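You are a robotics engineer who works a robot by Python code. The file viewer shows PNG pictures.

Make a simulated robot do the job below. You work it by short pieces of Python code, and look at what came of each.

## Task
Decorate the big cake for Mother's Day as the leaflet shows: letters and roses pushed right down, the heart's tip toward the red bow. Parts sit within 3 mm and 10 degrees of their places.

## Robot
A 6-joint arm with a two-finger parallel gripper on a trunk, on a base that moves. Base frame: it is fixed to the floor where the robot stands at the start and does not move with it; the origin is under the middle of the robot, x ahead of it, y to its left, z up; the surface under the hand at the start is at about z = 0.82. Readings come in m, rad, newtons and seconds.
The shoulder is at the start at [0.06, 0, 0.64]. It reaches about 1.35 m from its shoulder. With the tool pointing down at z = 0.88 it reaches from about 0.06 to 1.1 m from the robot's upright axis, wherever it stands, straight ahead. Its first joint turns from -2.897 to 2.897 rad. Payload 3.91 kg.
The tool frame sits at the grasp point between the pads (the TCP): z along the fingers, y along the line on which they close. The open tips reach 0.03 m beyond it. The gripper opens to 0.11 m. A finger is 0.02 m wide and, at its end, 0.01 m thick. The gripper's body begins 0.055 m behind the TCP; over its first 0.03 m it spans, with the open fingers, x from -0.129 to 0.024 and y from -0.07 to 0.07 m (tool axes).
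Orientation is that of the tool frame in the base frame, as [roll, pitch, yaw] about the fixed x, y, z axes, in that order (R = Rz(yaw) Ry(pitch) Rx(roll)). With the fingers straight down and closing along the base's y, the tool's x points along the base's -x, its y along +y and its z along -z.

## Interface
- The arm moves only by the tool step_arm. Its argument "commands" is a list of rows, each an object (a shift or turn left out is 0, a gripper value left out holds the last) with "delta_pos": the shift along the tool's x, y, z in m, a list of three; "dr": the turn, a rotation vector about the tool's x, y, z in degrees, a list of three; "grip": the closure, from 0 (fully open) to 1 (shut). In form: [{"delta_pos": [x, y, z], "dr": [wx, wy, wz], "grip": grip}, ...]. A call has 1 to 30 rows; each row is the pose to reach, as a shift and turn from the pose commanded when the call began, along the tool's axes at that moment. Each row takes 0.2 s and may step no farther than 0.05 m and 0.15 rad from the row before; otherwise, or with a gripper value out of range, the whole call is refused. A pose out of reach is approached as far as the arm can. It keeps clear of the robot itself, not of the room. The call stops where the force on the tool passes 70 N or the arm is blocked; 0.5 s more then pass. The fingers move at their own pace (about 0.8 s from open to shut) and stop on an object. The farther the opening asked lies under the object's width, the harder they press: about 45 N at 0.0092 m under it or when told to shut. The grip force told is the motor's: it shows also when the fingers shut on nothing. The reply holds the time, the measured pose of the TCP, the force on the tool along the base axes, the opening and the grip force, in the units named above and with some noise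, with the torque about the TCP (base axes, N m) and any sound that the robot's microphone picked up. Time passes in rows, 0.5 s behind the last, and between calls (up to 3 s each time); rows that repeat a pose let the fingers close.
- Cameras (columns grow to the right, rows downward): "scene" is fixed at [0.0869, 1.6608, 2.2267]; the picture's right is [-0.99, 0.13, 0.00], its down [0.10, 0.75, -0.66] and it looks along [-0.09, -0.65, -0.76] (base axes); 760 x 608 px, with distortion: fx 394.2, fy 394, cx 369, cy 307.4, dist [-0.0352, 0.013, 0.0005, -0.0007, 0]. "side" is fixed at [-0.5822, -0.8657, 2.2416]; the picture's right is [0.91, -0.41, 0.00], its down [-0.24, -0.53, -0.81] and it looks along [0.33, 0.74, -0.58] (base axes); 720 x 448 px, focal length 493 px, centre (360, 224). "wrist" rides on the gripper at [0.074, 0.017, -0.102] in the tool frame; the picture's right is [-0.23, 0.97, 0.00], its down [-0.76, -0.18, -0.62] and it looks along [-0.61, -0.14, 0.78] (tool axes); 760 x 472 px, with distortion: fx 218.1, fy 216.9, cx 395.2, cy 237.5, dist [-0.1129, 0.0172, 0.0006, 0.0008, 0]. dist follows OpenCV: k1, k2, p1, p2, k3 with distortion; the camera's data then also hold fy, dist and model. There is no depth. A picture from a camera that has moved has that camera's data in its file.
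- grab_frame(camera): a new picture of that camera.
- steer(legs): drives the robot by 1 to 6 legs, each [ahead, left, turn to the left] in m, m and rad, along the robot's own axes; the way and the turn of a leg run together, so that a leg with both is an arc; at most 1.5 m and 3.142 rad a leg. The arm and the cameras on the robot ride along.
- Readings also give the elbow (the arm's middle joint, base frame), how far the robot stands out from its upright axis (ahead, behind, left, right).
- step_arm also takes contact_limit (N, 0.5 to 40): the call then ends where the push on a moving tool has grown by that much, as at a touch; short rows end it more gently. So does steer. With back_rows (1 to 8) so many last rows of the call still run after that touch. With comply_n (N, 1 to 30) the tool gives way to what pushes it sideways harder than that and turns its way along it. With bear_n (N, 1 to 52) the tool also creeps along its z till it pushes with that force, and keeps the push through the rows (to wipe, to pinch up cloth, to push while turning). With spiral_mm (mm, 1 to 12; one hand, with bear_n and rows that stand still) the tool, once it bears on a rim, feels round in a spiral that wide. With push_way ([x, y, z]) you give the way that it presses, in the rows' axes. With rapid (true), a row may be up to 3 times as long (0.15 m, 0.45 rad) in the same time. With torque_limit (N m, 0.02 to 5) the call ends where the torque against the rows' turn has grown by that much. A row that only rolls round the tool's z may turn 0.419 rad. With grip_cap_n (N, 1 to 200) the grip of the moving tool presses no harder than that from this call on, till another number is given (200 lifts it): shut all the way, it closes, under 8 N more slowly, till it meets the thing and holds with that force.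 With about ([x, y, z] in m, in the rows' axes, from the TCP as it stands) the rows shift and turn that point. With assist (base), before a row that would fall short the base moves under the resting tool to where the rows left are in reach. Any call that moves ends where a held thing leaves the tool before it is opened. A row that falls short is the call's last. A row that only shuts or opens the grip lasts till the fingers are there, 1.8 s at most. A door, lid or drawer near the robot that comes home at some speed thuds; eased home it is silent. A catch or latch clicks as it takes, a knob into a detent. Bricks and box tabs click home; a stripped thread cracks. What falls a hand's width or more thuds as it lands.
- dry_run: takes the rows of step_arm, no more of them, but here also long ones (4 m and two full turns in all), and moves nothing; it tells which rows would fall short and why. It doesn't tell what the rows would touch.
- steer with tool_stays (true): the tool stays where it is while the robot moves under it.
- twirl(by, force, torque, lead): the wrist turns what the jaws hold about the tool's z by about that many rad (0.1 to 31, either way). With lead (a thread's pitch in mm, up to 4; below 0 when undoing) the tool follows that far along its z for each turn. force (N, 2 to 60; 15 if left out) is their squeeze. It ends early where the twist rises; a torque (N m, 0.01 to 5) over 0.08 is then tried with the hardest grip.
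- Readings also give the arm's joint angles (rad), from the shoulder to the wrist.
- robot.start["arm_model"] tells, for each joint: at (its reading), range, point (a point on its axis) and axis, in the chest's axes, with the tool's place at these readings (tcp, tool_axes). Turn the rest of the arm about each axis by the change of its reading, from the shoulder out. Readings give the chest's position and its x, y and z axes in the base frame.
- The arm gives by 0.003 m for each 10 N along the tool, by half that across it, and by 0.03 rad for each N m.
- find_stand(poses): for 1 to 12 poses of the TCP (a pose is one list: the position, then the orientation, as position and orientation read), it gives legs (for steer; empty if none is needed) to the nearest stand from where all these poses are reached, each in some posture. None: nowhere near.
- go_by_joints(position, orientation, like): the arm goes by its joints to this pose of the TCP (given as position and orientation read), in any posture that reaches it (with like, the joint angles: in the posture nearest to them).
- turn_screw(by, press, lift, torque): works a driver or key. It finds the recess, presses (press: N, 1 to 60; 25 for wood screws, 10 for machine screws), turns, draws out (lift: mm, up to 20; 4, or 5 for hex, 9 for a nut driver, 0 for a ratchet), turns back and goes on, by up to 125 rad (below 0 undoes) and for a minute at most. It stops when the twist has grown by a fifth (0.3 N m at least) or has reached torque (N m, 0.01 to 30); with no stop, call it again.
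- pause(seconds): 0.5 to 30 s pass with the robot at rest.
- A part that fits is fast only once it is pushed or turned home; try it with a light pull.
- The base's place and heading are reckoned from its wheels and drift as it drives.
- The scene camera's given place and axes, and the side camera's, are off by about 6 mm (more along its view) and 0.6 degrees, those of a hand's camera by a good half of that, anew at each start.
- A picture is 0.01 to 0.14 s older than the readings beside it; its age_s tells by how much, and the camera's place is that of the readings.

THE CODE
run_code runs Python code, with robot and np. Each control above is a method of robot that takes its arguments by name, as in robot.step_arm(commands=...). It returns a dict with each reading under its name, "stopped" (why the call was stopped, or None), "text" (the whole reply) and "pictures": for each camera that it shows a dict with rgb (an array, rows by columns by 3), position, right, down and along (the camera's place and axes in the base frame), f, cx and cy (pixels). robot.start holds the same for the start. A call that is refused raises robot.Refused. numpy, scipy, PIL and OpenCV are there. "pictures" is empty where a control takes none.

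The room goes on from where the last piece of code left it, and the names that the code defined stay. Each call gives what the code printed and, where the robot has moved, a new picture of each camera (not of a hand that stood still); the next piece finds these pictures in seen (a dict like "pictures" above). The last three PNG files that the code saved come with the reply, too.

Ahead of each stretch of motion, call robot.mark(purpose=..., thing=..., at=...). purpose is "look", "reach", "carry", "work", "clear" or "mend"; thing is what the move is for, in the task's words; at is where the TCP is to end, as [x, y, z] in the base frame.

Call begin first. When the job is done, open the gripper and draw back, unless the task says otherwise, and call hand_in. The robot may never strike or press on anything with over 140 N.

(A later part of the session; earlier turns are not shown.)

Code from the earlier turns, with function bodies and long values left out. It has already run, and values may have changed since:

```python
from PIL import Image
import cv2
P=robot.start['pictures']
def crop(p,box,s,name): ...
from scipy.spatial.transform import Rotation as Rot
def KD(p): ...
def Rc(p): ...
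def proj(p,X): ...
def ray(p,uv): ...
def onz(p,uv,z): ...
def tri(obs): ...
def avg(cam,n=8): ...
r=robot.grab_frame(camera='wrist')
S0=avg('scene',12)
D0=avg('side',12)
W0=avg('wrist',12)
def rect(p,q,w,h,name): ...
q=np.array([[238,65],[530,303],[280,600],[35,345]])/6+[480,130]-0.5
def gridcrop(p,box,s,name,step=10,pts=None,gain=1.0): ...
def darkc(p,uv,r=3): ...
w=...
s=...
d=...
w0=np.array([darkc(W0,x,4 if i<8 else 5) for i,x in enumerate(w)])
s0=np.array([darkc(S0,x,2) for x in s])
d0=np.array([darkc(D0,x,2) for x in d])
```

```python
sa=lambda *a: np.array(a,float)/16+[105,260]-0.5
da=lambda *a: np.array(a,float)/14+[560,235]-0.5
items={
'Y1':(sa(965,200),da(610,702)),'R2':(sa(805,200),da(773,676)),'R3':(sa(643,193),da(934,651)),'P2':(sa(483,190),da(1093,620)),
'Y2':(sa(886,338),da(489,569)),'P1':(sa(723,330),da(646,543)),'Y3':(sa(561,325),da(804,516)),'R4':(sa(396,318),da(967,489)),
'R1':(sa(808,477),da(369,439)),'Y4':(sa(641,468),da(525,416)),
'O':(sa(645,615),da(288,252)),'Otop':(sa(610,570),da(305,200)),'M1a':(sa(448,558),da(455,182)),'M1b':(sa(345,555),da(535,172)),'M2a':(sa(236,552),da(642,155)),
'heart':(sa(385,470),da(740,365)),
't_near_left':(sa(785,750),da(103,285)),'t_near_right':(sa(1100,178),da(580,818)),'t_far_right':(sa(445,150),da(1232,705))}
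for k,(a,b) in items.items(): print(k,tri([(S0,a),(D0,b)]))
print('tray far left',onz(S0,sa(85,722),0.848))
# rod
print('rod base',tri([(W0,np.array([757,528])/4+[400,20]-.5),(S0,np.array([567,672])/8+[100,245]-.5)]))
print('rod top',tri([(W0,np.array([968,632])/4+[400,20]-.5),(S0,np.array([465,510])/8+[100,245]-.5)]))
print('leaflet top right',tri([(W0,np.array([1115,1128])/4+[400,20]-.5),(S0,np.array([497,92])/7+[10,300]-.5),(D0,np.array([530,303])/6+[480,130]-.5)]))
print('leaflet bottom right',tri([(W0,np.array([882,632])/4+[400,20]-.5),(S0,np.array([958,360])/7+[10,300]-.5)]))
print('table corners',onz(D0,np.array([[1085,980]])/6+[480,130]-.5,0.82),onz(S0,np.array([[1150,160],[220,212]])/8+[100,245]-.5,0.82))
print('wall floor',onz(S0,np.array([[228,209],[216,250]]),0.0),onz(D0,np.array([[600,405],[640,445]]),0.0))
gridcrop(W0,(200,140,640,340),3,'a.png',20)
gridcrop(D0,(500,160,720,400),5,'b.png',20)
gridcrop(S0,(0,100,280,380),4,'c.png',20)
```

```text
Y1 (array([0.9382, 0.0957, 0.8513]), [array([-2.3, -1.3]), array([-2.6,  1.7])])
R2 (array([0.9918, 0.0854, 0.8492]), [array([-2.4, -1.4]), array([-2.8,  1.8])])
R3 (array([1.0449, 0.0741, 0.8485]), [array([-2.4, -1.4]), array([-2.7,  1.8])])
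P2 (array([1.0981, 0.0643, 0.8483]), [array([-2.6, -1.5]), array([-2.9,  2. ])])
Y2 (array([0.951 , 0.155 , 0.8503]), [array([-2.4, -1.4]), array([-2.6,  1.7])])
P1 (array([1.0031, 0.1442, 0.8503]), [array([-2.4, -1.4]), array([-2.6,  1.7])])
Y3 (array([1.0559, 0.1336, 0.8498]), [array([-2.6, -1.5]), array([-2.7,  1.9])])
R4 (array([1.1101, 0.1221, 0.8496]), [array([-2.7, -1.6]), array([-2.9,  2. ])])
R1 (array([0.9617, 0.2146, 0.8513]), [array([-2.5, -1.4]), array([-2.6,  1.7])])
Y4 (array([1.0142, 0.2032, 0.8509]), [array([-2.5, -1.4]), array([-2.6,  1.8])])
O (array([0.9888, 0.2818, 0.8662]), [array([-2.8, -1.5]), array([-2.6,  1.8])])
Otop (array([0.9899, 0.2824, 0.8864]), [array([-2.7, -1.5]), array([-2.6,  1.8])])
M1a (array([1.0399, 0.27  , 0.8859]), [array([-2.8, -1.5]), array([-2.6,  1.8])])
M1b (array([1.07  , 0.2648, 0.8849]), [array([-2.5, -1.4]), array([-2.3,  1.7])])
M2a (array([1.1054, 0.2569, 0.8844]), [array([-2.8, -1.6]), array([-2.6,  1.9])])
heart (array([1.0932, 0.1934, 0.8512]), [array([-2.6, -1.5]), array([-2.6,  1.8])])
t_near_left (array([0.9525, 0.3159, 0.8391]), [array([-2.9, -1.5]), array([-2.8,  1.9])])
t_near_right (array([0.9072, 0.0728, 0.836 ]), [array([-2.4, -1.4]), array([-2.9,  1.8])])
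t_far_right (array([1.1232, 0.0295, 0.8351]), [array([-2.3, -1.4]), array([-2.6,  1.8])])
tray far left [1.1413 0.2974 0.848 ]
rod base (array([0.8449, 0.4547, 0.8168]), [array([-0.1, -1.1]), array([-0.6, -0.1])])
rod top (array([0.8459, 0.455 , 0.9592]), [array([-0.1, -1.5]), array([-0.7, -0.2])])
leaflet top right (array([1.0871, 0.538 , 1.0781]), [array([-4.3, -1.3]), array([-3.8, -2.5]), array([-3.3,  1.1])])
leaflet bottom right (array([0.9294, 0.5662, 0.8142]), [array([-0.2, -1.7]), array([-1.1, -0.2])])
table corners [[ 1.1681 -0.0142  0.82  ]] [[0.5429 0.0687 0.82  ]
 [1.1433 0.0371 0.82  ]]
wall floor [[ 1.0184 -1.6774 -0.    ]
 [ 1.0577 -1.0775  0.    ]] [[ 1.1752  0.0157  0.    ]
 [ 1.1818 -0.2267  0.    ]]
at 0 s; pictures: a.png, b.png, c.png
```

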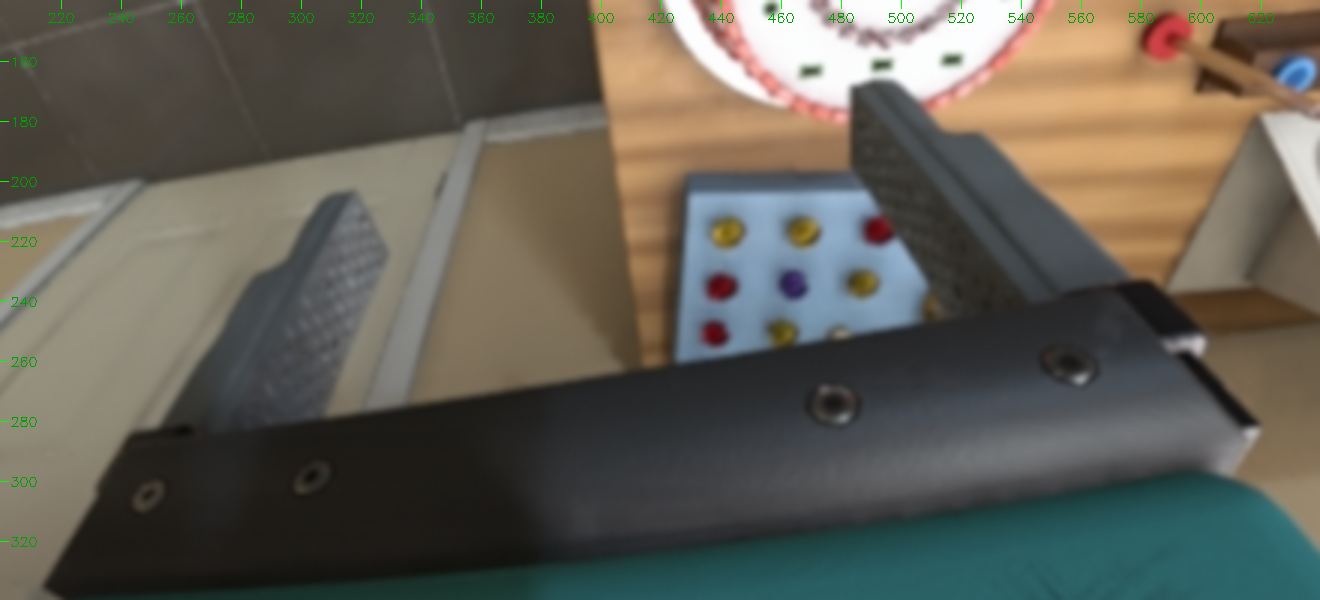

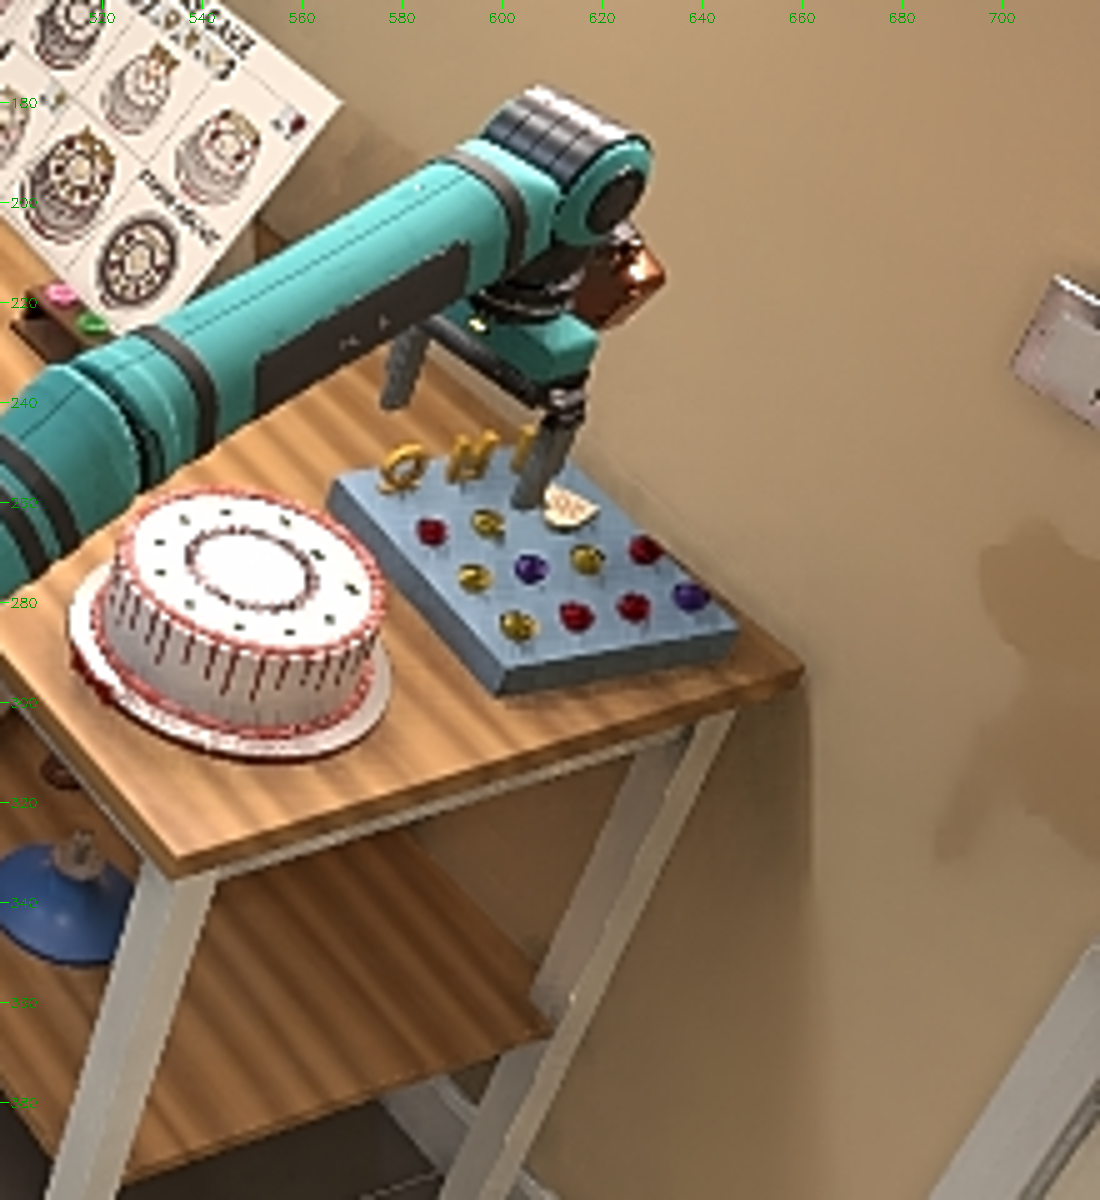

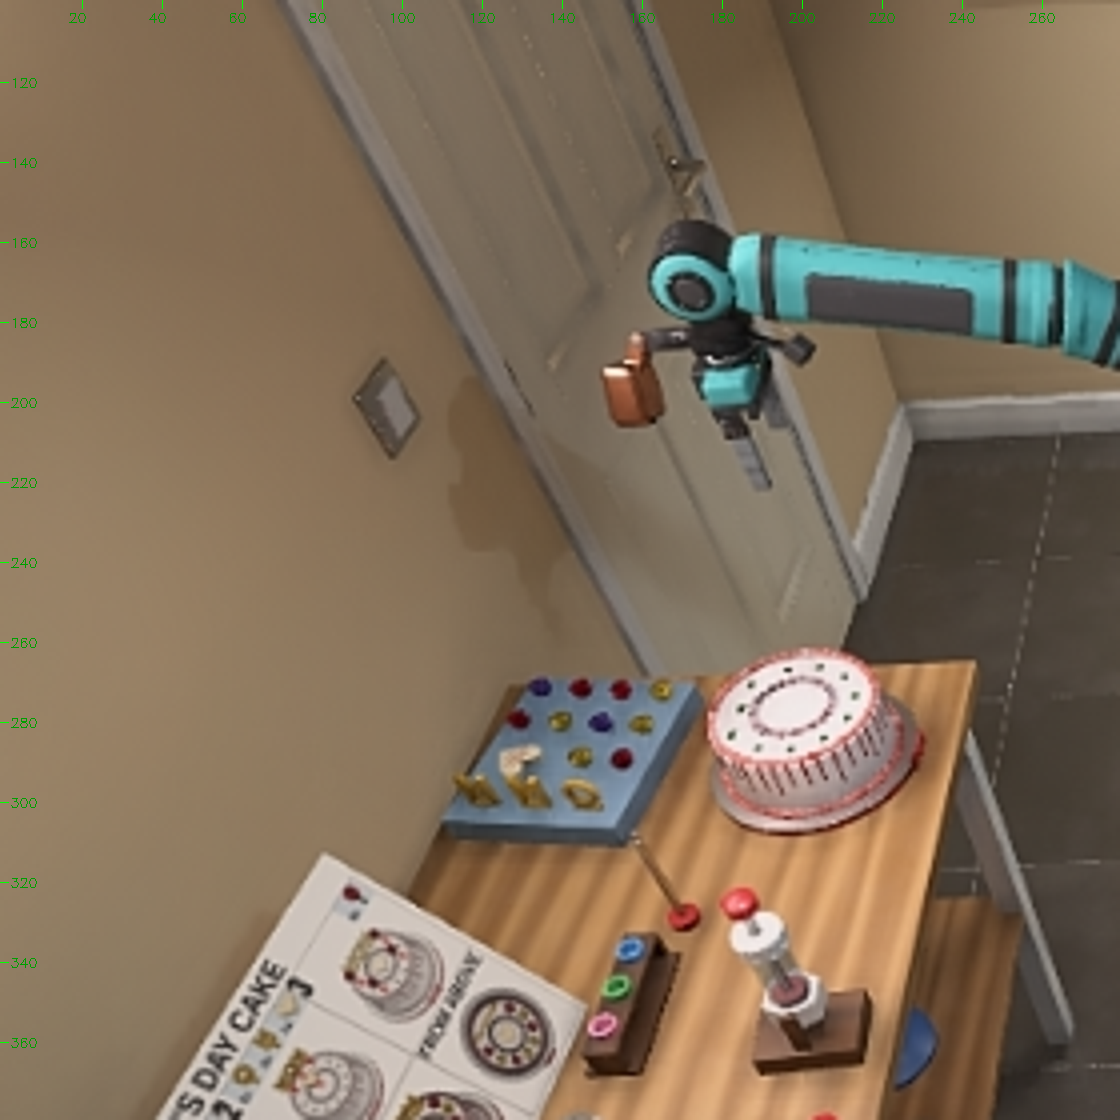

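```python
ps=[robot.grab_frame(camera='wrist')['pictures']['wrist'] for i in range(5)]
for p in ps: print(p['position'],p['right'],p['along'],p['age_s'])
print(np.abs(ps[0]['rgb'].astype(float)-ps[1]['rgb']).mean())
print(robot.start['position'],robot.start['orientation'])
Rt=Rot.from_euler('xyz',robot.start['orientation']).as_matrix()
print(Rt.T@(W0['position']-robot.start['position']), Rc(W0)@Rt)
wa=lambda *a: np.array(a,float)/3+[200,140]-0.5
print('skirting',onz(W0,np.array([wa(470,120),wa(600,102),wa(140,180),wa(0,205)]),0.0))
print('switch',tri([(S0,np.array([97.5,202.5])),(D0,np.array([714.5,231]))]))
print('table corner',tri([(S0,np.array([976,660])/4+[0,100]-.5),(D0,np.array([178,860])/5+[500,160]-.5),(W0,np.array([380.5,24]))]))
print('table far corner',tri([(S0,np.array([508,686])/4+[0,100]-.5),(D0,np.array([804,665])/5+[500,160]-.5)]))
tips=np.array([[x,y,0.03] for x in(-.01,.01) for y in (-.055,.055,-.065,.065)])
tw=robot.start['position']+tips@Rt.T
gridcrop(W0,(270,150,540,300),5,'a.png',20,pts=proj(W0,tw),gain=1.3)
gridcrop(S0,(170,190,210,230),20,'b.png',5,pts=proj(S0,tw))
gridcrop(D0,(565,215,625,270),16,'c.png',5,pts=proj(D0,tw))
```

```text
[0.627  0.0499 1.2917] [ 0.228   0.9736 -0.0001] [ 0.6056 -0.1419 -0.7831] 0.047
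[0.627  0.0499 1.2917] [ 0.228   0.9736 -0.0001] [ 0.6056 -0.1419 -0.7831] 0.047
[0.627  0.0499 1.2917] [ 0.228   0.9736 -0.0001] [ 0.6056 -0.1419 -0.7831] 0.047
[0.627  0.0499 1.2917] [ 0.228   0.9736 -0.0001] [ 0.6056 -0.1419 -0.7831] 0.047
[0.627  0.0499 1.2917] [ 0.228   0.9736 -0.0001] [ 0.6056 -0.1419 -0.7831] 0.047
1.5858004385964912
[0.7005, 0.0328, 1.1894] [3.142, -0.001, 3.14]
[ 0.0736  0.0169 -0.1022] [[-0.2264  0.974  -0.0005]
 [-0.7621 -0.1775 -0.6226]
 [-0.6065 -0.1406  0.7825]]
skirting [[ 1.1126 -0.3168  0.    ]
 [ 1.1374 -0.0426  0.    ]
 [ 1.0544 -1.1232  0.    ]
 [ 1.0127 -1.5467  0.    ]]
switch (array([ 1.168 , -0.0829,  1.172 ]), [array([-2.9, -2.2]), array([-3.4,  2.8])])
table corner (array([0.5495, 0.043 , 0.8069]), [array([-0.5, -1.4]), array([-3.2,  0.6]), array([0.7, 5.6])])
table far corner (array([ 1.1783, -0.0022,  0.7972]), [array([-2.3, -1.4]), array([-2.6,  1.8])])
at 0 s; pictures: a.png, b.png, c.png
```

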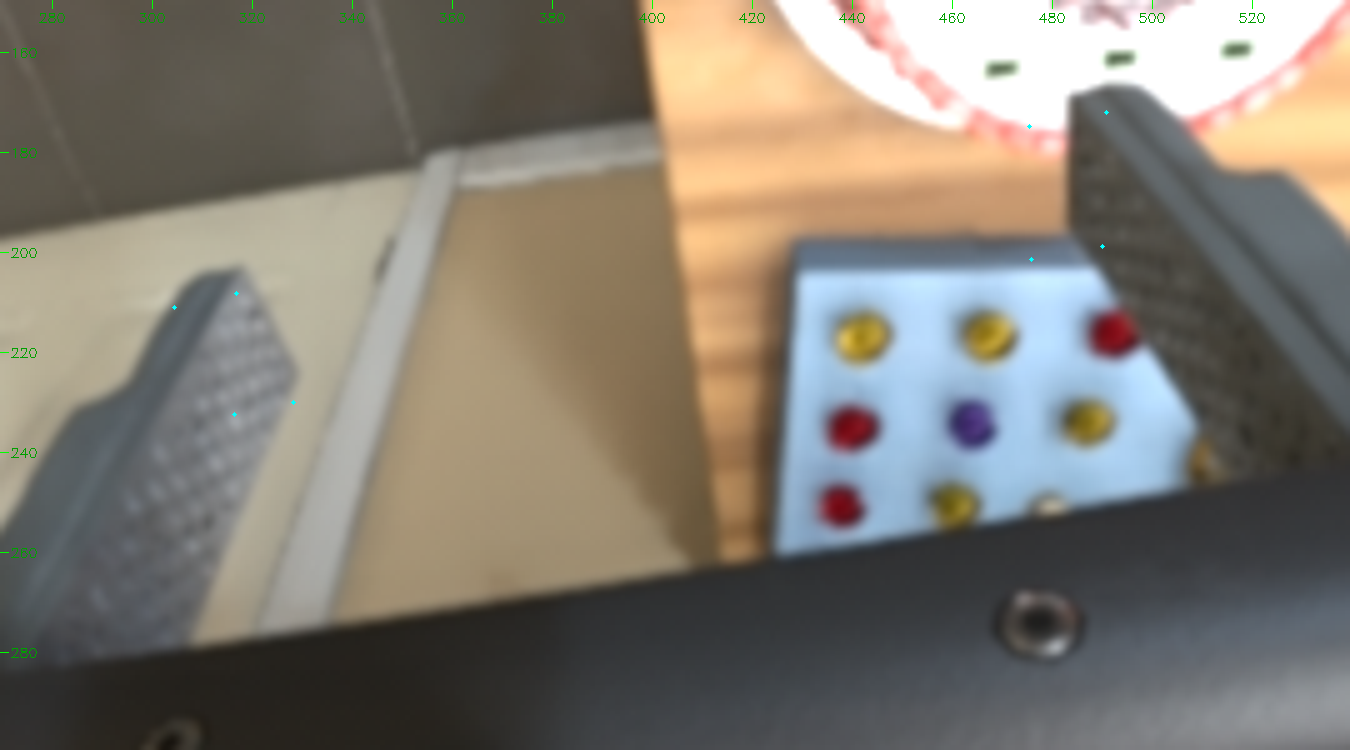

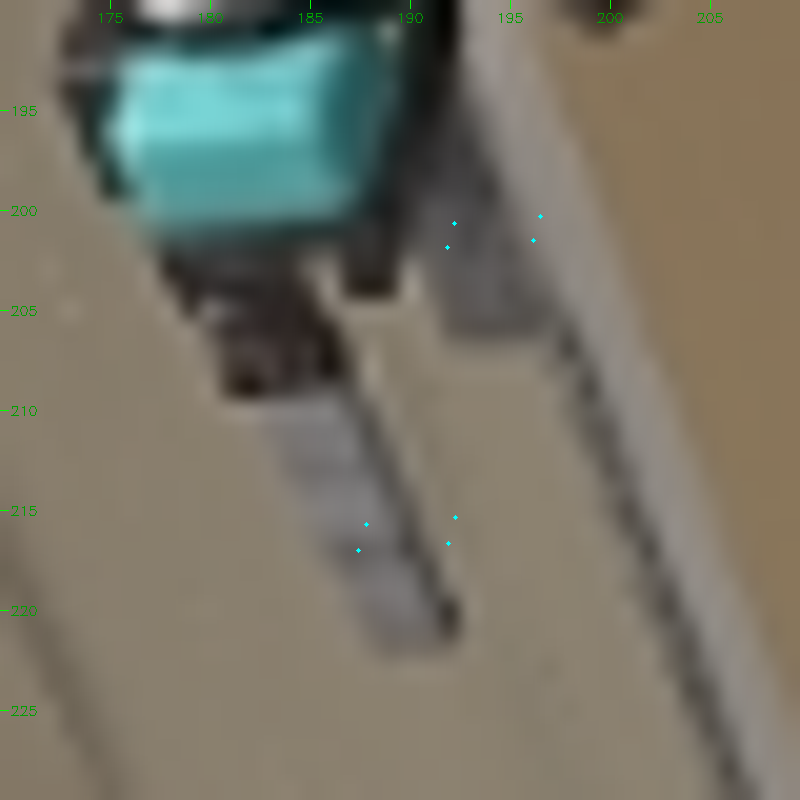

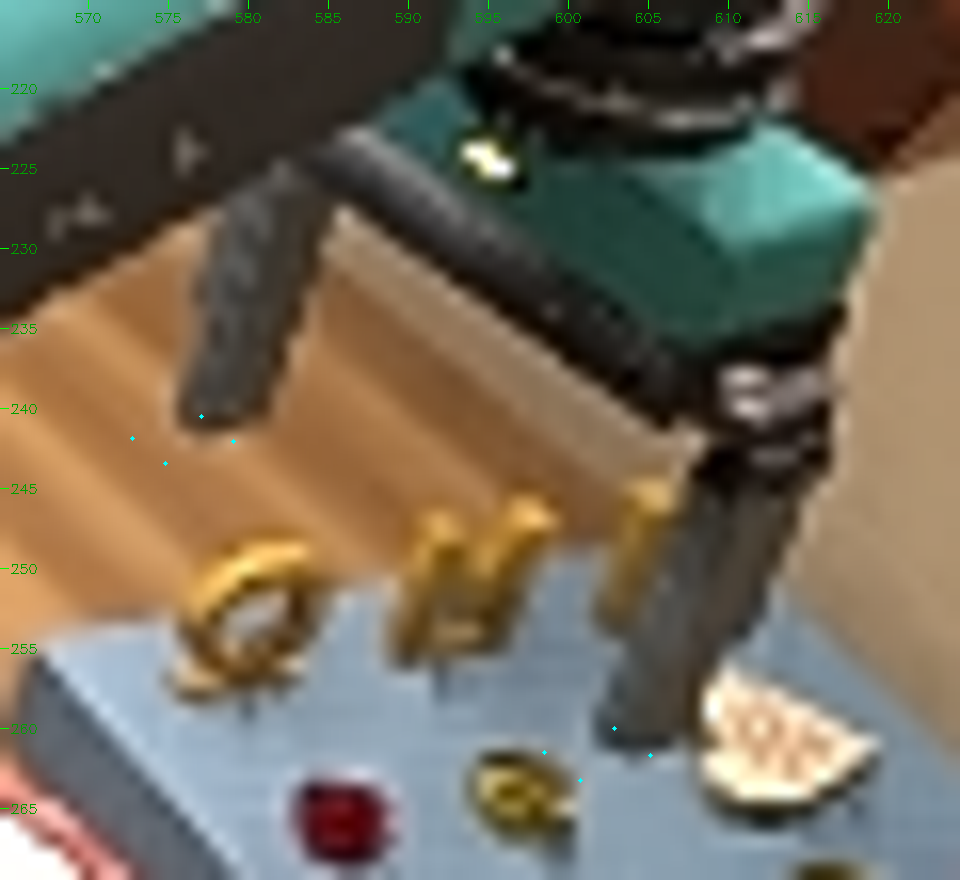

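```python
from scipy.optimize import least_squares
CT=np.array([0.0736,0.0169,-0.1022]); RCT=Rc(W0)@Rt
def corr(p,c):
    q=dict(p); R=Rc(p); q['position']=p['position']+R.T@c[:3]
    R2=Rot.from_rotvec(c[3:]).as_matrix().T@R
    q['right'],q['down'],q['along']=R2; return q
TC=dict(position=CT,right=RCT[0],down=RCT[1],along=RCT[2],f=218.1,fy=216.9,cx=395.2,cy=237.5,dist=W0['dist'])
obs=[] # (cam,pic,name,uv,sigma)
for i in range(11):
    obs+= [('w',W0,'h%d'%i,w0[i] if i!=9 else w[i],.2),('s',S0,'h%d'%i,s0[i],.2),('d',D0,'h%d'%i,d0[i],.2)]
for k,(a,b) in items.items():
    if k in('t_far_right',): continue
    sg=.3 if k[0] in 'YRP' else .7
    obs+=[('s',S0,k,a,sg),('d',D0,k,b,sg)]
w5=lambda *a: np.array(a,float)/5+[270,150]-.5
for k,uv in dict(Y1=w5(862,337),Y2=w5(988,335),R1=w5(1114,333),R2=w5(852,428),P1=w5(972,424),Y4=w5(1087,422),R3=w5(841,508),Y3=w5(955,508),t_near_right=w5(797,270)).items(): obs.append(('w',W0,k,uv,.4))
obs+=[('s',S0,'tc',np.array([976,660])/4+[0,100]-.5,.6),('d',D0,'tc',np.array([178,860])/5+[500,160]-.5,.6),('w',W0,'tc',np.array([380.5,24]),1.)]
obs+=[('s',S0,'tf',np.array([508,686])/4+[0,100]-.5,.6),('d',D0,'tf',np.array([804,665])/5+[500,160]-.5,.6)]
obs+=[('s',S0,'sw',np.array([97.5,202.5]),1),('d',D0,'sw',np.array([714.5,231]),1)]
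obs+=[('w',W0,'lt',np.array([1115,1128])/4+[400,20]-.5,.6),('s',S0,'lt',np.array([497,92])/7+[10,300]-.5,.5),('d',D0,'lt',np.array([530,303])/6+[480,130]-.5,.5)]
obs+=[('w',W0,'rb',np.array([757,528])/4+[400,20]-.5,.5),('s',S0,'rb',np.array([567,672])/8+[100,245]-.5,.5)]
names=sorted({o[2] for o in obs})
X0={n:tri([(o[1],o[3]) for o in obs if o[2]==n])[0] for n in names}
s20=lambda *a: np.array(a,float)/20+[170,190]-.5
d16=lambda *a: np.array(a,float)/16+[565,215]-.5
fobs=[('w',W0,(1,-.055),w5(243,265),.5),('w',W0,(-1,-.055),w5(299,372),.5),('w',W0,(1,.055),w5(1069,94),.5),('w',W0,(-1,.055),w5(1068,226),.5),
('s',S0,(0,-.055),s20(495,342),.5),('s',S0,(0,.065),s20(412,657),.6),('d',D0,(0,.055),d16(232,428),.7),('d',D0,(0,-.065),d16(648,748),.7)]
def res(x):
    C={'w':x[:6],'s':x[6:12],'d':x[12:18]}; hw,tz=x[18:20]; X=dict(zip(names,x[20:].reshape(-1,3)))
    cp={'w':corr(W0,C['w']),'s':corr(S0,C['s']),'d':corr(D0,C['d'])}
    r=[C['w']/np.r_[[.003]*3,[.006]*3],C['s']/np.r_[.006,.006,.012,[.0105]*3],C['d']/np.r_[.006,.006,.012,[.0105]*3],[(hw-.01)/.0005,(tz-.03)/.001]]
    for c,p,n,uv,sg in obs: r.append((proj(cp[c],X[n])-uv)/sg)
    for c,p,(sx,y),uv,sg in fobs: r.append((proj(cp[c],robot.start['position']+Rt@[sx*hw,y,tz])-uv)/sg)
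    z=np.array([X['h%d'%i][2] for i in range(11)]); r.append((z-z.mean())/.0002)
    z=np.array([X[n][2] for n in names if n[0] in 'YRP']); r.append((z-z.mean())/.0005)
    r.append([(X['tc'][2]-X['tf'][2])/.001,(X['tc'][2]-.82)/.005])
    return np.concatenate(r)
sol=least_squares(res,np.r_[np.zeros(18),.01,.03,np.concatenate([X0[n] for n in names])],x_scale=.001)
x=sol.x; cov=np.linalg.inv(sol.jac.T@sol.jac); sd=np.sqrt(np.diag(cov))
print(sol.cost,len(sol.fun)); print(x[:20]); print(sd[:20])
CW,CS,CD=x[:6].copy(),x[6:12].copy(),x[12:18].copy(); XB=dict(zip(names,x[20:].reshape(-1,3)))
for n,s_ in zip(names,sd[20:].reshape(-1,3)): print(n,XB[n],s_)
print('skirting',onz(corr(W0,CW),np.array([wa(470,120),wa(600,102),wa(140,180),wa(0,205)]),0.0))
print(corr(TC,CW)['position'])
```

```text
21.57973401123776 239
[-0.0024  0.003   0.0053 -0.0041 -0.0028 -0.0052 -0.0019 -0.0027 -0.0063  0.0059 -0.0001  0.0087  0.0023 -0.0002  0.0091 -0.0041 -0.0029 -0.0021  0.0095
  0.0296]
[0.0006 0.0007 0.0008 0.0031 0.0033 0.0023 0.0049 0.0051 0.0086 0.0026 0.0027 0.0028 0.0048 0.0048 0.0074 0.0026 0.0027 0.0026 0.0002 0.0009]
M1a [1.0292 0.261  0.8986] [0.0034 0.003  0.0038]
M1b [1.0591 0.256  0.8978] [0.0034 0.003  0.0038]
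M2a [1.094  0.2482 0.8977] [0.0035 0.0031 0.0038]
O [0.9787 0.2723 0.8786] [0.0033 0.003  0.0038]
Otop [0.9798 0.273  0.8987] [0.0033 0.003  0.0038]
P1 [0.9915 0.136  0.8644] [0.0019 0.0015 0.0022]
P2 [1.0851 0.0566 0.8644] [0.0022 0.0017 0.0022]
R1 [0.9509 0.2052 0.8644] [0.0018 0.0016 0.0022]
R2 [0.9801 0.0771 0.8644] [0.0018 0.0014 0.0022]
R3 [1.0326 0.0661 0.8644] [0.002  0.0015 0.0022]
R4 [1.0978 0.114  0.8645] [0.0022 0.0018 0.0022]
Y1 [0.9272 0.0872 0.8646] [0.0016 0.0014 0.0022]
Y2 [0.9395 0.1458 0.8644] [0.0017 0.0014 0.0022]
Y3 [1.0449 0.1254 0.8645] [0.0021 0.0016 0.0022]
Y4 [1.003  0.194  0.8644] [0.0019 0.0016 0.0022]
h0 [0.7639 0.2589 0.9091] [0.0011 0.0014 0.0018]
h1 [0.7253 0.2658 0.9091] [0.001  0.0014 0.0018]
h10 [0.7912 0.1437 0.9091] [0.0011 0.001  0.0018]
h2 [0.6887 0.2518 0.9091] [0.001  0.0013 0.0018]
h3 [0.6647 0.2207 0.9091] [0.001  0.0012 0.0018]
h4 [0.6607 0.1815 0.9091] [0.0009 0.001  0.0018]
h5 [0.6775 0.1459 0.9091] [0.0009 0.0009 0.0018]
h6 [0.7102 0.1243 0.9091] [0.0009 0.0009 0.0018]
h7 [0.7494 0.1233 0.9091] [0.001  0.0009 0.0018]
h8 [0.8003 0.2297 0.9091] [0.0012 0.0013 0.0018]
h9 [0.7955 0.1867 0.9091] [0.0011 0.0011 0.0018]
heart [1.0815 0.1849 0.8654] [0.0036 0.003  0.0039]
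lt [1.0804 0.5269 1.0831] [0.0024 0.0028 0.0022]
rb [0.8462 0.4371 0.8277] [0.002  0.0026 0.0029]
sw [ 1.1529 -0.0876  1.187 ] [0.0048 0.0035 0.0042]
t_near_left [0.943  0.3059 0.8511] [0.0033 0.0031 0.0039]
t_near_right [0.8935 0.063  0.8504] [0.0025 0.0015 0.0038]
tc [0.5489 0.0356 0.8153] [0.0017 0.0016 0.0025]
tf [ 1.1636 -0.009   0.8152] [0.0033 0.0026 0.0026]
skirting [[ 1.1225 -0.3276  0.    ]
 [ 1.146  -0.053   0.    ]
 [ 1.0677 -1.1394  0.    ]
 [ 1.0276 -1.5683  0.    ]]
[ 0.0687  0.0133 -0.0999]
at 0 s; pictures: none, as the robot has not moved
```

```python
from scipy.spatial.transform import Slerp
R0=np.diag([-1.,1,-1])
def RT(psi,tilt=0.,roll=0.):
    # psi: turn about the vertical from the default; tilt: about the tool's y; roll about the tool's x
    return Rot.from_euler('z',psi,degrees=True).as_matrix()@R0@Rot.from_euler('y',tilt,degrees=True).as_matrix()@Rot.from_euler('x',roll,degrees=True).as_matrix()
LOG=[]
def pose(r): return np.array(r['position']),Rot.from_euler('xyz',r['orientation']).as_matrix()
def ang(R):
    return Rot.from_matrix(R@R0).as_euler('ZYX',degrees=True)*[1,1,-1]
def rep(r,tag=''):
    LOG.append(r); p,R=pose(r)
    print(len(LOG)-1,tag,'t',r['clock'],'p',p,'ang',np.round(ang(R),2),'F',r['force'],'T',r['torque'],'open',r['opening'],'gf',r['grip_force'],'stop',r['stopped'],{k:v for k,v in r.items() if k not in robot.start})
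    return r
LOG.append(robot.start)
robot.mark(purpose='reach',thing='letter O',at=[0.979,0.272,0.91])
r=rep(robot.steer(legs=[[0.12,0,0]]))
print(r['text'])
W1=avg('wrist',6); S1=avg('scene',6); D1=avg('side',6)
p,R=pose(r); print(R.T@(W1['position']-p), Rc(W1)@R)
```

```text
1  t 1.6 p [0.821  0.0321 1.1899] ang [-0.15  0.17  0.02] F [0.6, 0.6, -0.7] T [0.01, -0.01, -0.05] open 0.11 gf 0.0 stop None {}
clock: 1.6
position: [0.821, 0.0321, 1.1899]
orientation: [3.142, -0.003, 3.139]
force: [0.6, 0.6, -0.7]
torque: [0.01, -0.01, -0.05]
opening: 0.11
grip_force: 0.0
joint angles: [-0.051, 0.12, 0.0, 1.211, 0.0, 1.81, 0.051]
elbow: [0.2985, 0.0035, 1.2224]
robot x, y, heading: [0.1204, -0.0022, -0.005]
stands out: [0.833, 0.305, 0.305, 0.305]
chest position: [0.1831, -0.0006, 0.6397]
chest axes: [[1.0, -0.001, -0.0038], [0.001, 1.0, -0.0001], [0.0038, 0.0001, 1.0]]
[ 0.0737  0.016  -0.1026] [[-0.225   0.9743  0.0008]
 [-0.7621 -0.1755 -0.6232]
 [-0.6071 -0.1409  0.7821]]
at 2 s; pictures: scene, wrist, side
```

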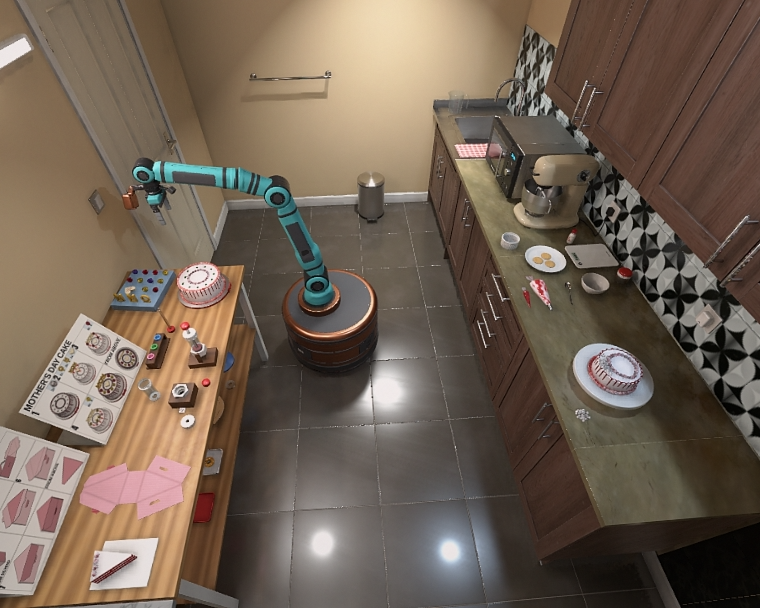

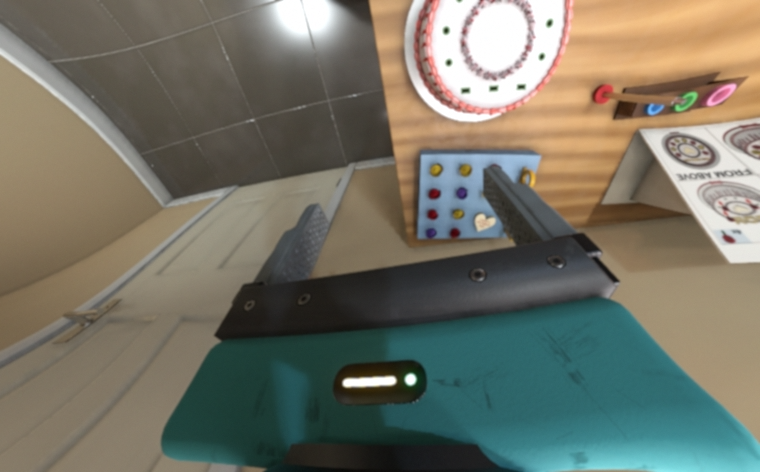

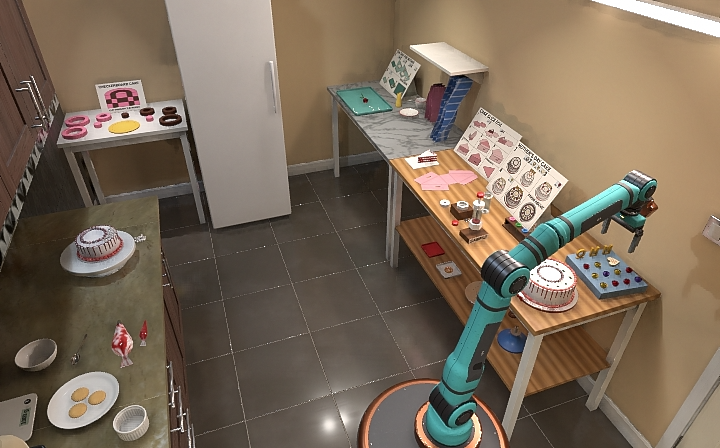

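```python
from scipy.interpolate import CubicSpline, PchipInterpolator
def toolpose(p):
    R=Rc(p).T@RCT
    return p['position']-R@CT,R
def G(op): return float(np.clip(1-op/0.11,0,1))
def torows(P0,R0_,poses):
    rows=[]
    for p,R,g in poses:
        row=dict(delta_pos=[float(v) for v in R0_.T@(np.array(p)-P0)],dr=[float(v) for v in Rot.from_matrix(R0_.T@R).as_rotvec(degrees=True)])
        if g is not None: row['grip']=float(g)
        rows.append(row)
    return rows
def path(way,vmax=0.04,wmax=7.5,g0=None,g1=None,gspan=(0.1,0.8),nmin=2,smooth=0.012):
    # way: list of [x,y,z,psi,tilt,roll]; corners are rounded; eased start and end
    way=np.array([list(w)+[0]*(6-len(w)) for w in way],float)
    seg=np.maximum(np.linalg.norm(np.diff(way[:,:3],axis=0),axis=1)/vmax,np.linalg.norm(np.diff(way[:,3:],axis=0),axis=1)/wmax)+1e-6
    s=np.r_[0,np.cumsum(seg)]; N=2000; ss=np.linspace(0,s[-1],N)
    q=np.stack([np.interp(ss,s,way[:,k]) for k in range(6)],1)
    if len(way)>2:
        from scipy.ndimage import gaussian_filter1d
        sg=smooth/vmax/s[-1]*N
        ext=np.r_[2*q[0]-q[:0:-1],q,2*q[-1]-q[-2::-1]]
        q=gaussian_filter1d(ext,sg,axis=0)[N-1:2*N-1]
    n=nmin
    while True:
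        k=np.arange(n); v=np.minimum(1,np.minimum((k+.8)/2.5,(n-k-.3)/3.))
        if v.sum()>=s[-1]: break
        n+=1
    u=np.cumsum(v)/v.sum(); out=[]
    for t in u:
        w_=np.array([np.interp(t*s[-1],ss,q[:,k]) for k in range(6)])
        g=None
        if g1 is not None: g=g0+(g1-g0)*np.clip((t-gspan[0])/(gspan[1]-gspan[0]),0,1)
        out.append((w_[:3],RT(*w_[3:]),g))
    return out
def state(p,R):
    e=Rot.from_matrix(R@R0).as_euler('ZYX',degrees=True)
    return np.r_[p,e[0],e[1],-e[2]]
print(state(np.zeros(3),RT(100,15,3)), RT(168.7,15)[:,2])
CMD=(np.array([0.821,0.0321,1.1899]),RT(-0.12,0.1,0))
pp=path([state(*CMD),[0.82,0.18,1.07,84.5,0,0]],g0=0,g1=G(.06))
print(len(pp),robot.dry_run(commands=torows(*CMD,pp))['text'])
test=[([0.82,0.18,1.07],RT(84.5),None),([0.979,0.272,0.98],RT(168.7),None),([0.979,0.272,0.91],RT(168.7),None),([1.10,0.245,0.91],RT(168.7,20),None),([1.08,0.185,0.885],RT(130),None),([1.098,0.114,0.885],RT(168,15),None)]
print(robot.dry_run(commands=torows(*CMD,test))['text'])
gridcrop(W1,(400,130,560,260),8,'a.png',10)
gridcrop(D1,(560,235,655,305),14,'b.png',5)
gridcrop(W1,(640,110,760,270),8,'c.png',10)
```

```text
[  0.   0.   0. 100.  15.   3.] [ 0.2538 -0.0507 -0.9659]
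14 every row is in reach
every row is in reach
at 2 s; pictures: scene, wrist, side, a.png, b.png, c.png
```

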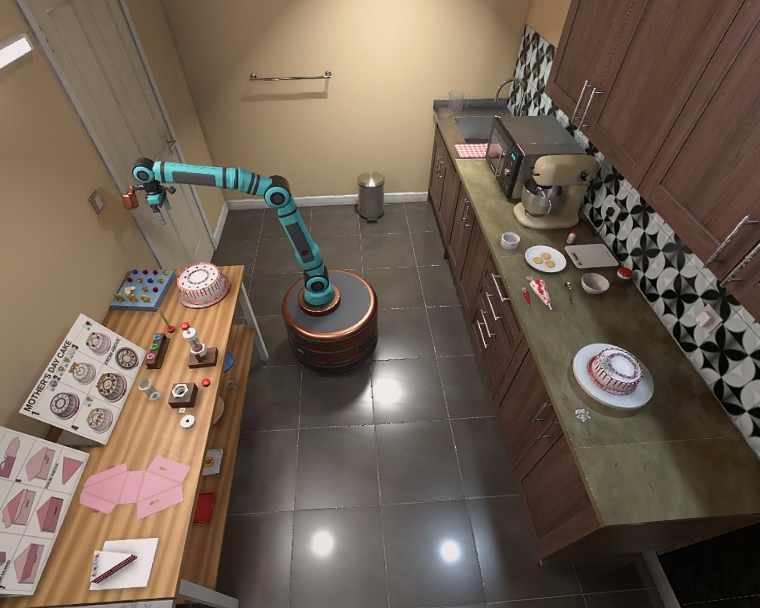

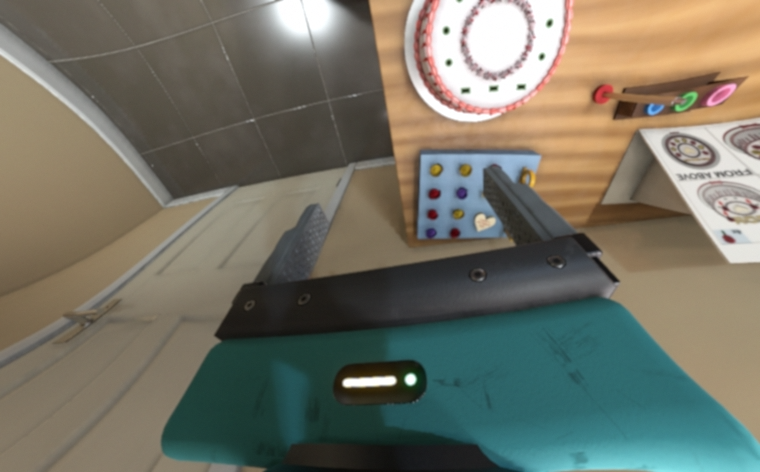

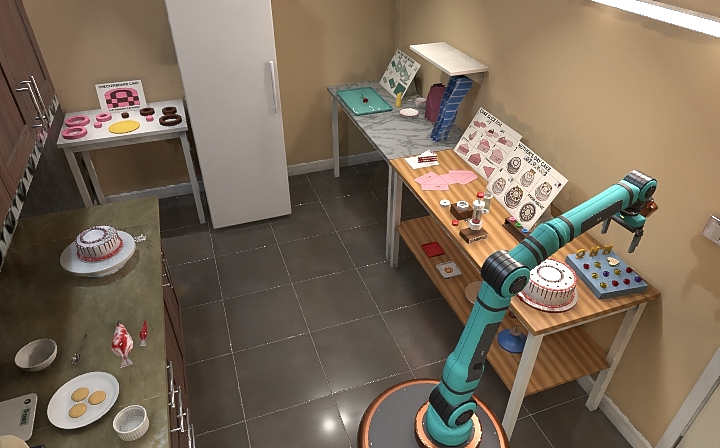

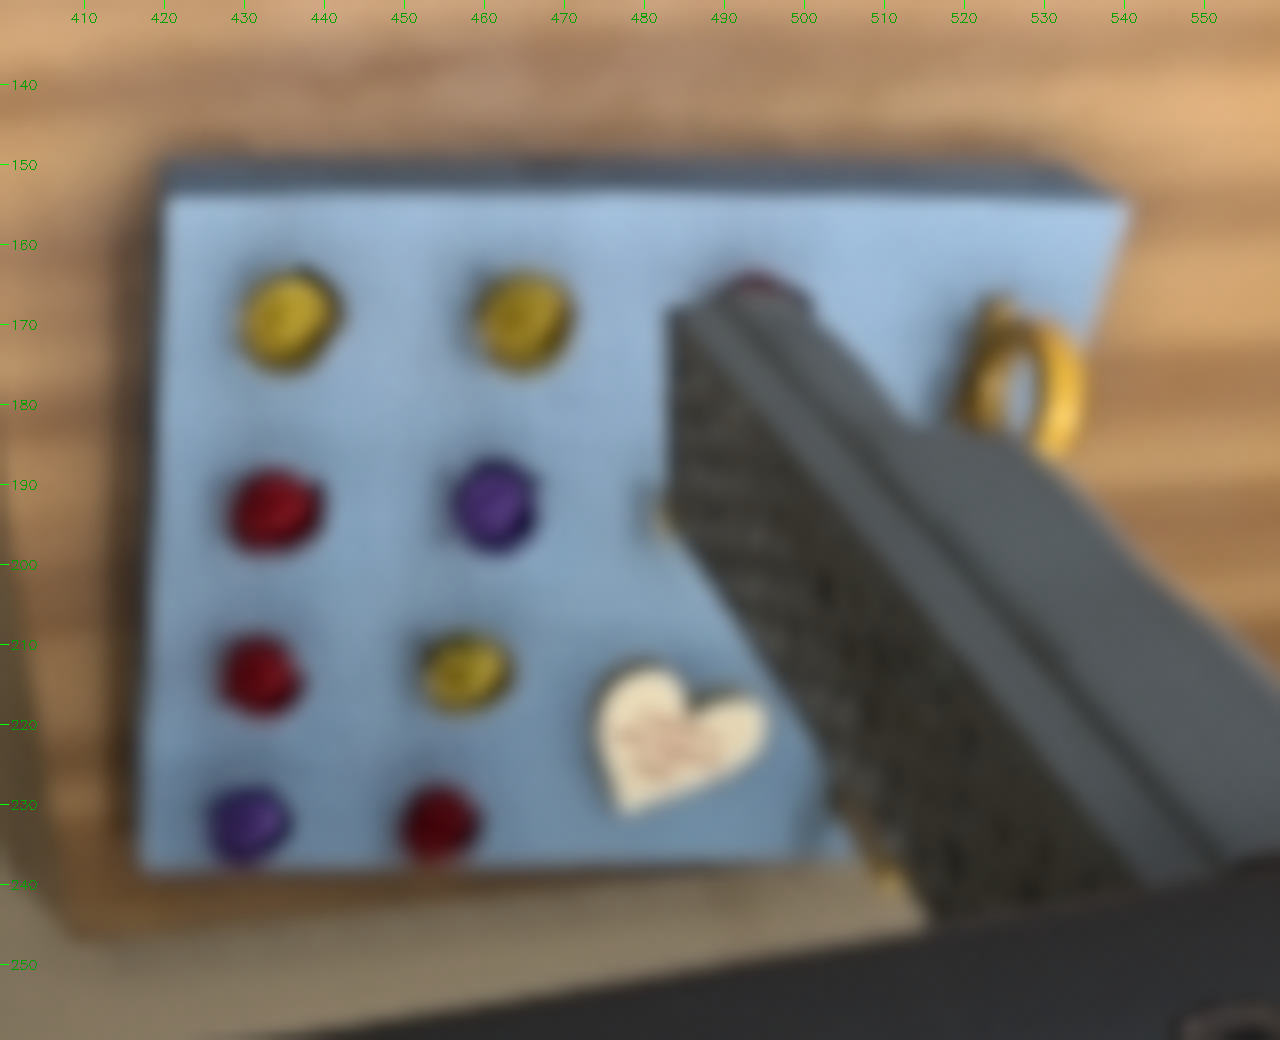

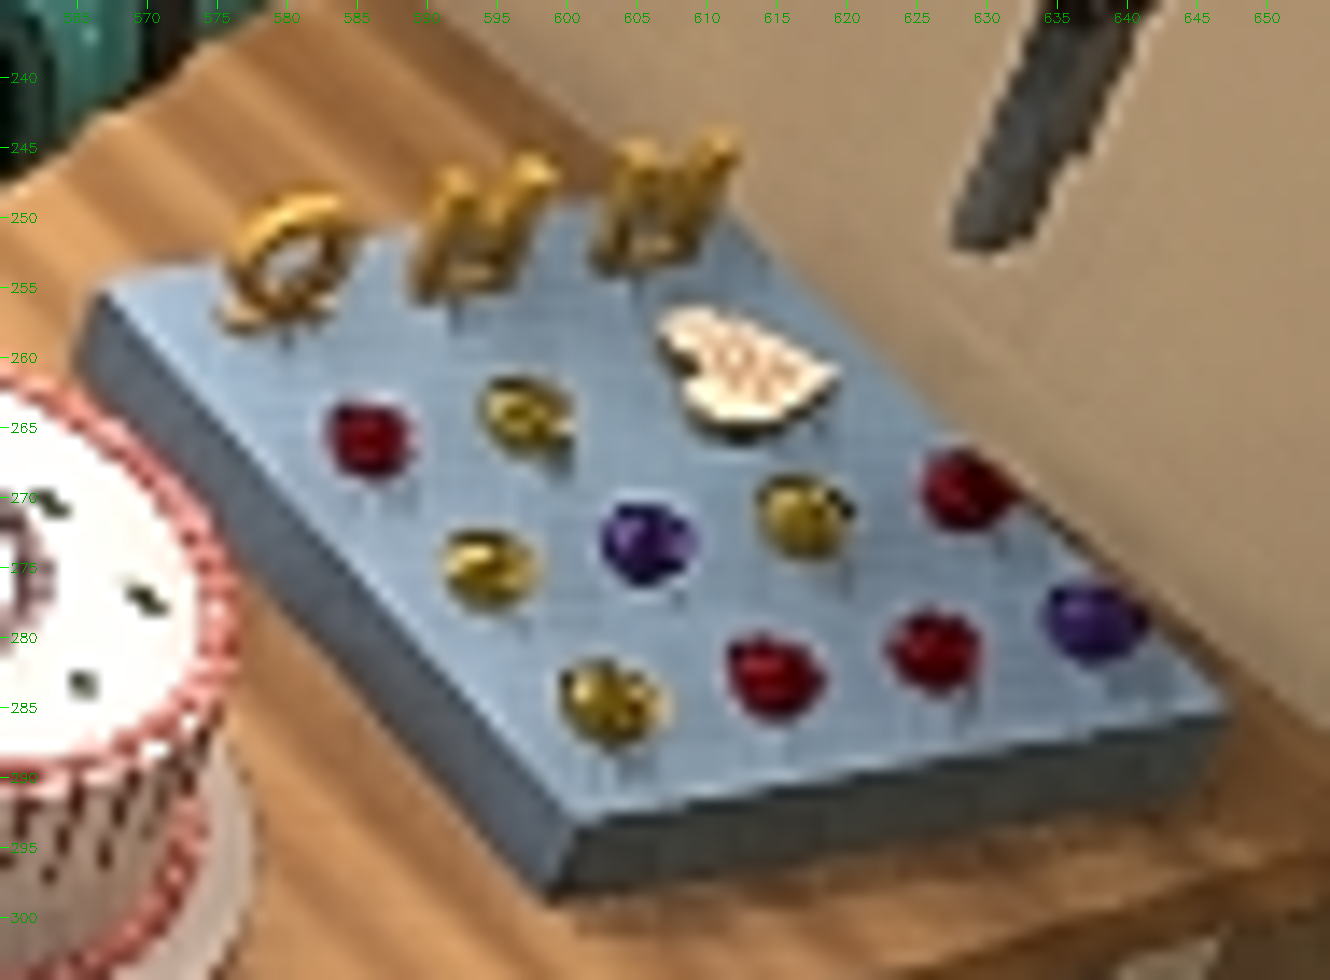

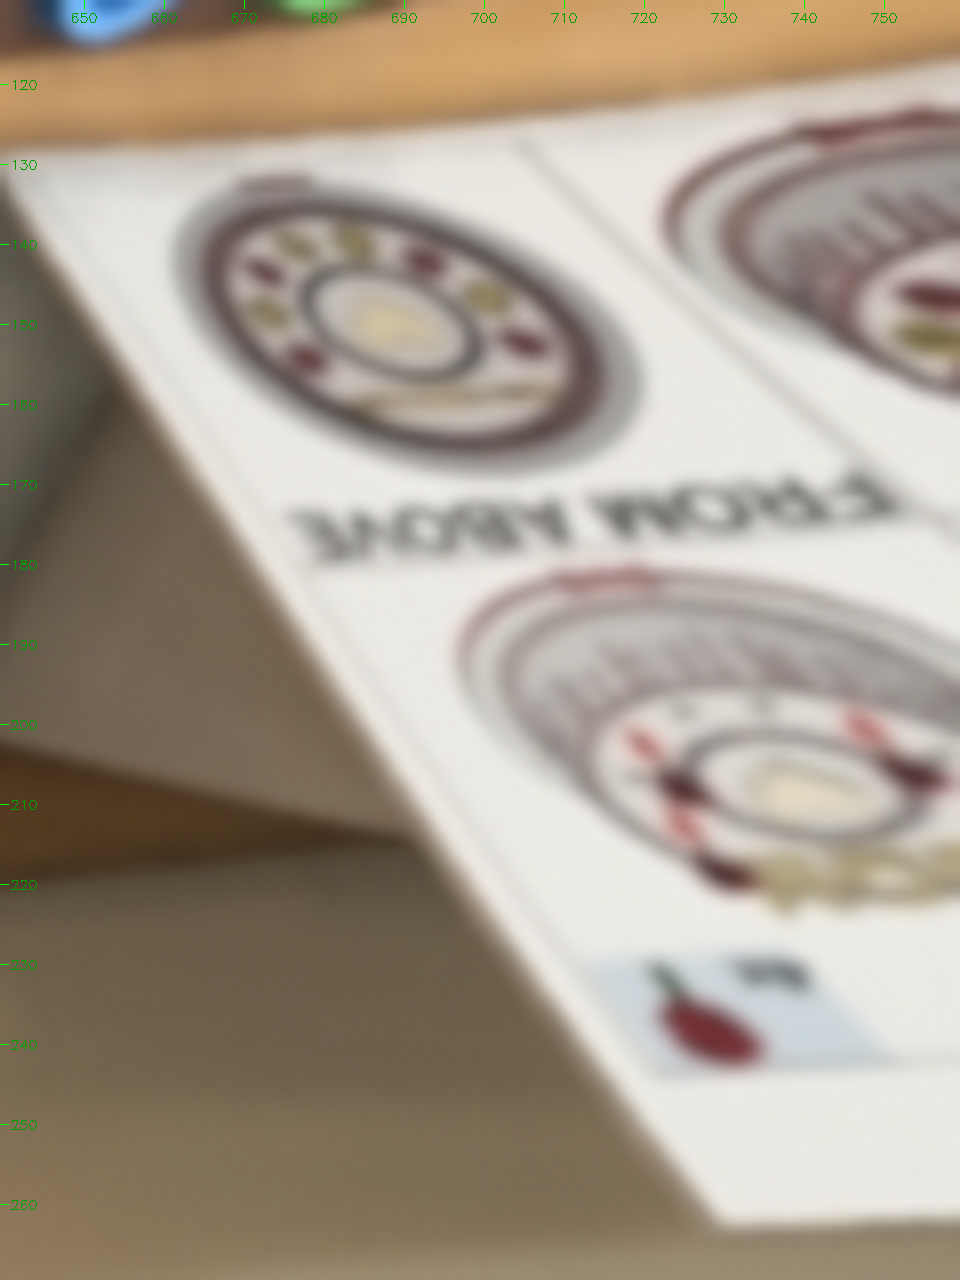

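```python
WP=[W0,W1]; GRIP=0.0
def go(poses,tag='',n=5,**kw):
    global CMD,GRIP
    r=robot.step_arm(commands=torows(*CMD,poses),**kw); rep(r,tag)
    for p_,R_,g in poses:
        if g is not None: GRIP=g
    W=avg('wrist',n); W['r']=r; WP.append(W)
    tp=toolpose(W)
    if r['stopped'] is None: CMD=(np.array(poses[-1][0]),poses[-1][1])
    else: CMD=tp; print(r['text'])
    W['cmd']=CMD
    print('   W%d'%(len(WP)-1),'cam-tool',state(*tp),' minus cmd mm',np.round((tp[0]-poses[-1][0])*1e3,1),'q',r['joint angles'])
    return r
def cur():
    s=state(*CMD)
    return s
pp=path([cur(),[0.87,0.19,1.06,84.5,0,0]],g0=0,g1=G(.06),gspan=(0.1,1))
r=go(pp)
S2=avg('scene',6); D2=avg('side',6)
gridcrop(WP[-1],(140,20,400,260),5,'a.png',20)
gridcrop(WP[-1],(380,0,680,240),4.5,'b.png',20)
```

```text
2  t 5.5 p [0.8683 0.1882 1.0615] ang [84.32  0.23 -0.21] F [0.3, 0.4, -0.5] T [-0.01, 0.02, 0.01] open 0.0608 gf 0.0 stop None {"joints allow a turn about the tool's z of": [4.189, -1.745]}
   W2 cam-tool [ 0.8671  0.1889  1.0608 84.214   0.2685 -0.0426]  minus cmd mm [-2.9 -1.1  0.8] q [-0.271, 0.201, 0.0, 1.349, -0.003, 1.59, -1.203]
at 6 s; pictures: scene, wrist, side, a.png, b.png
```

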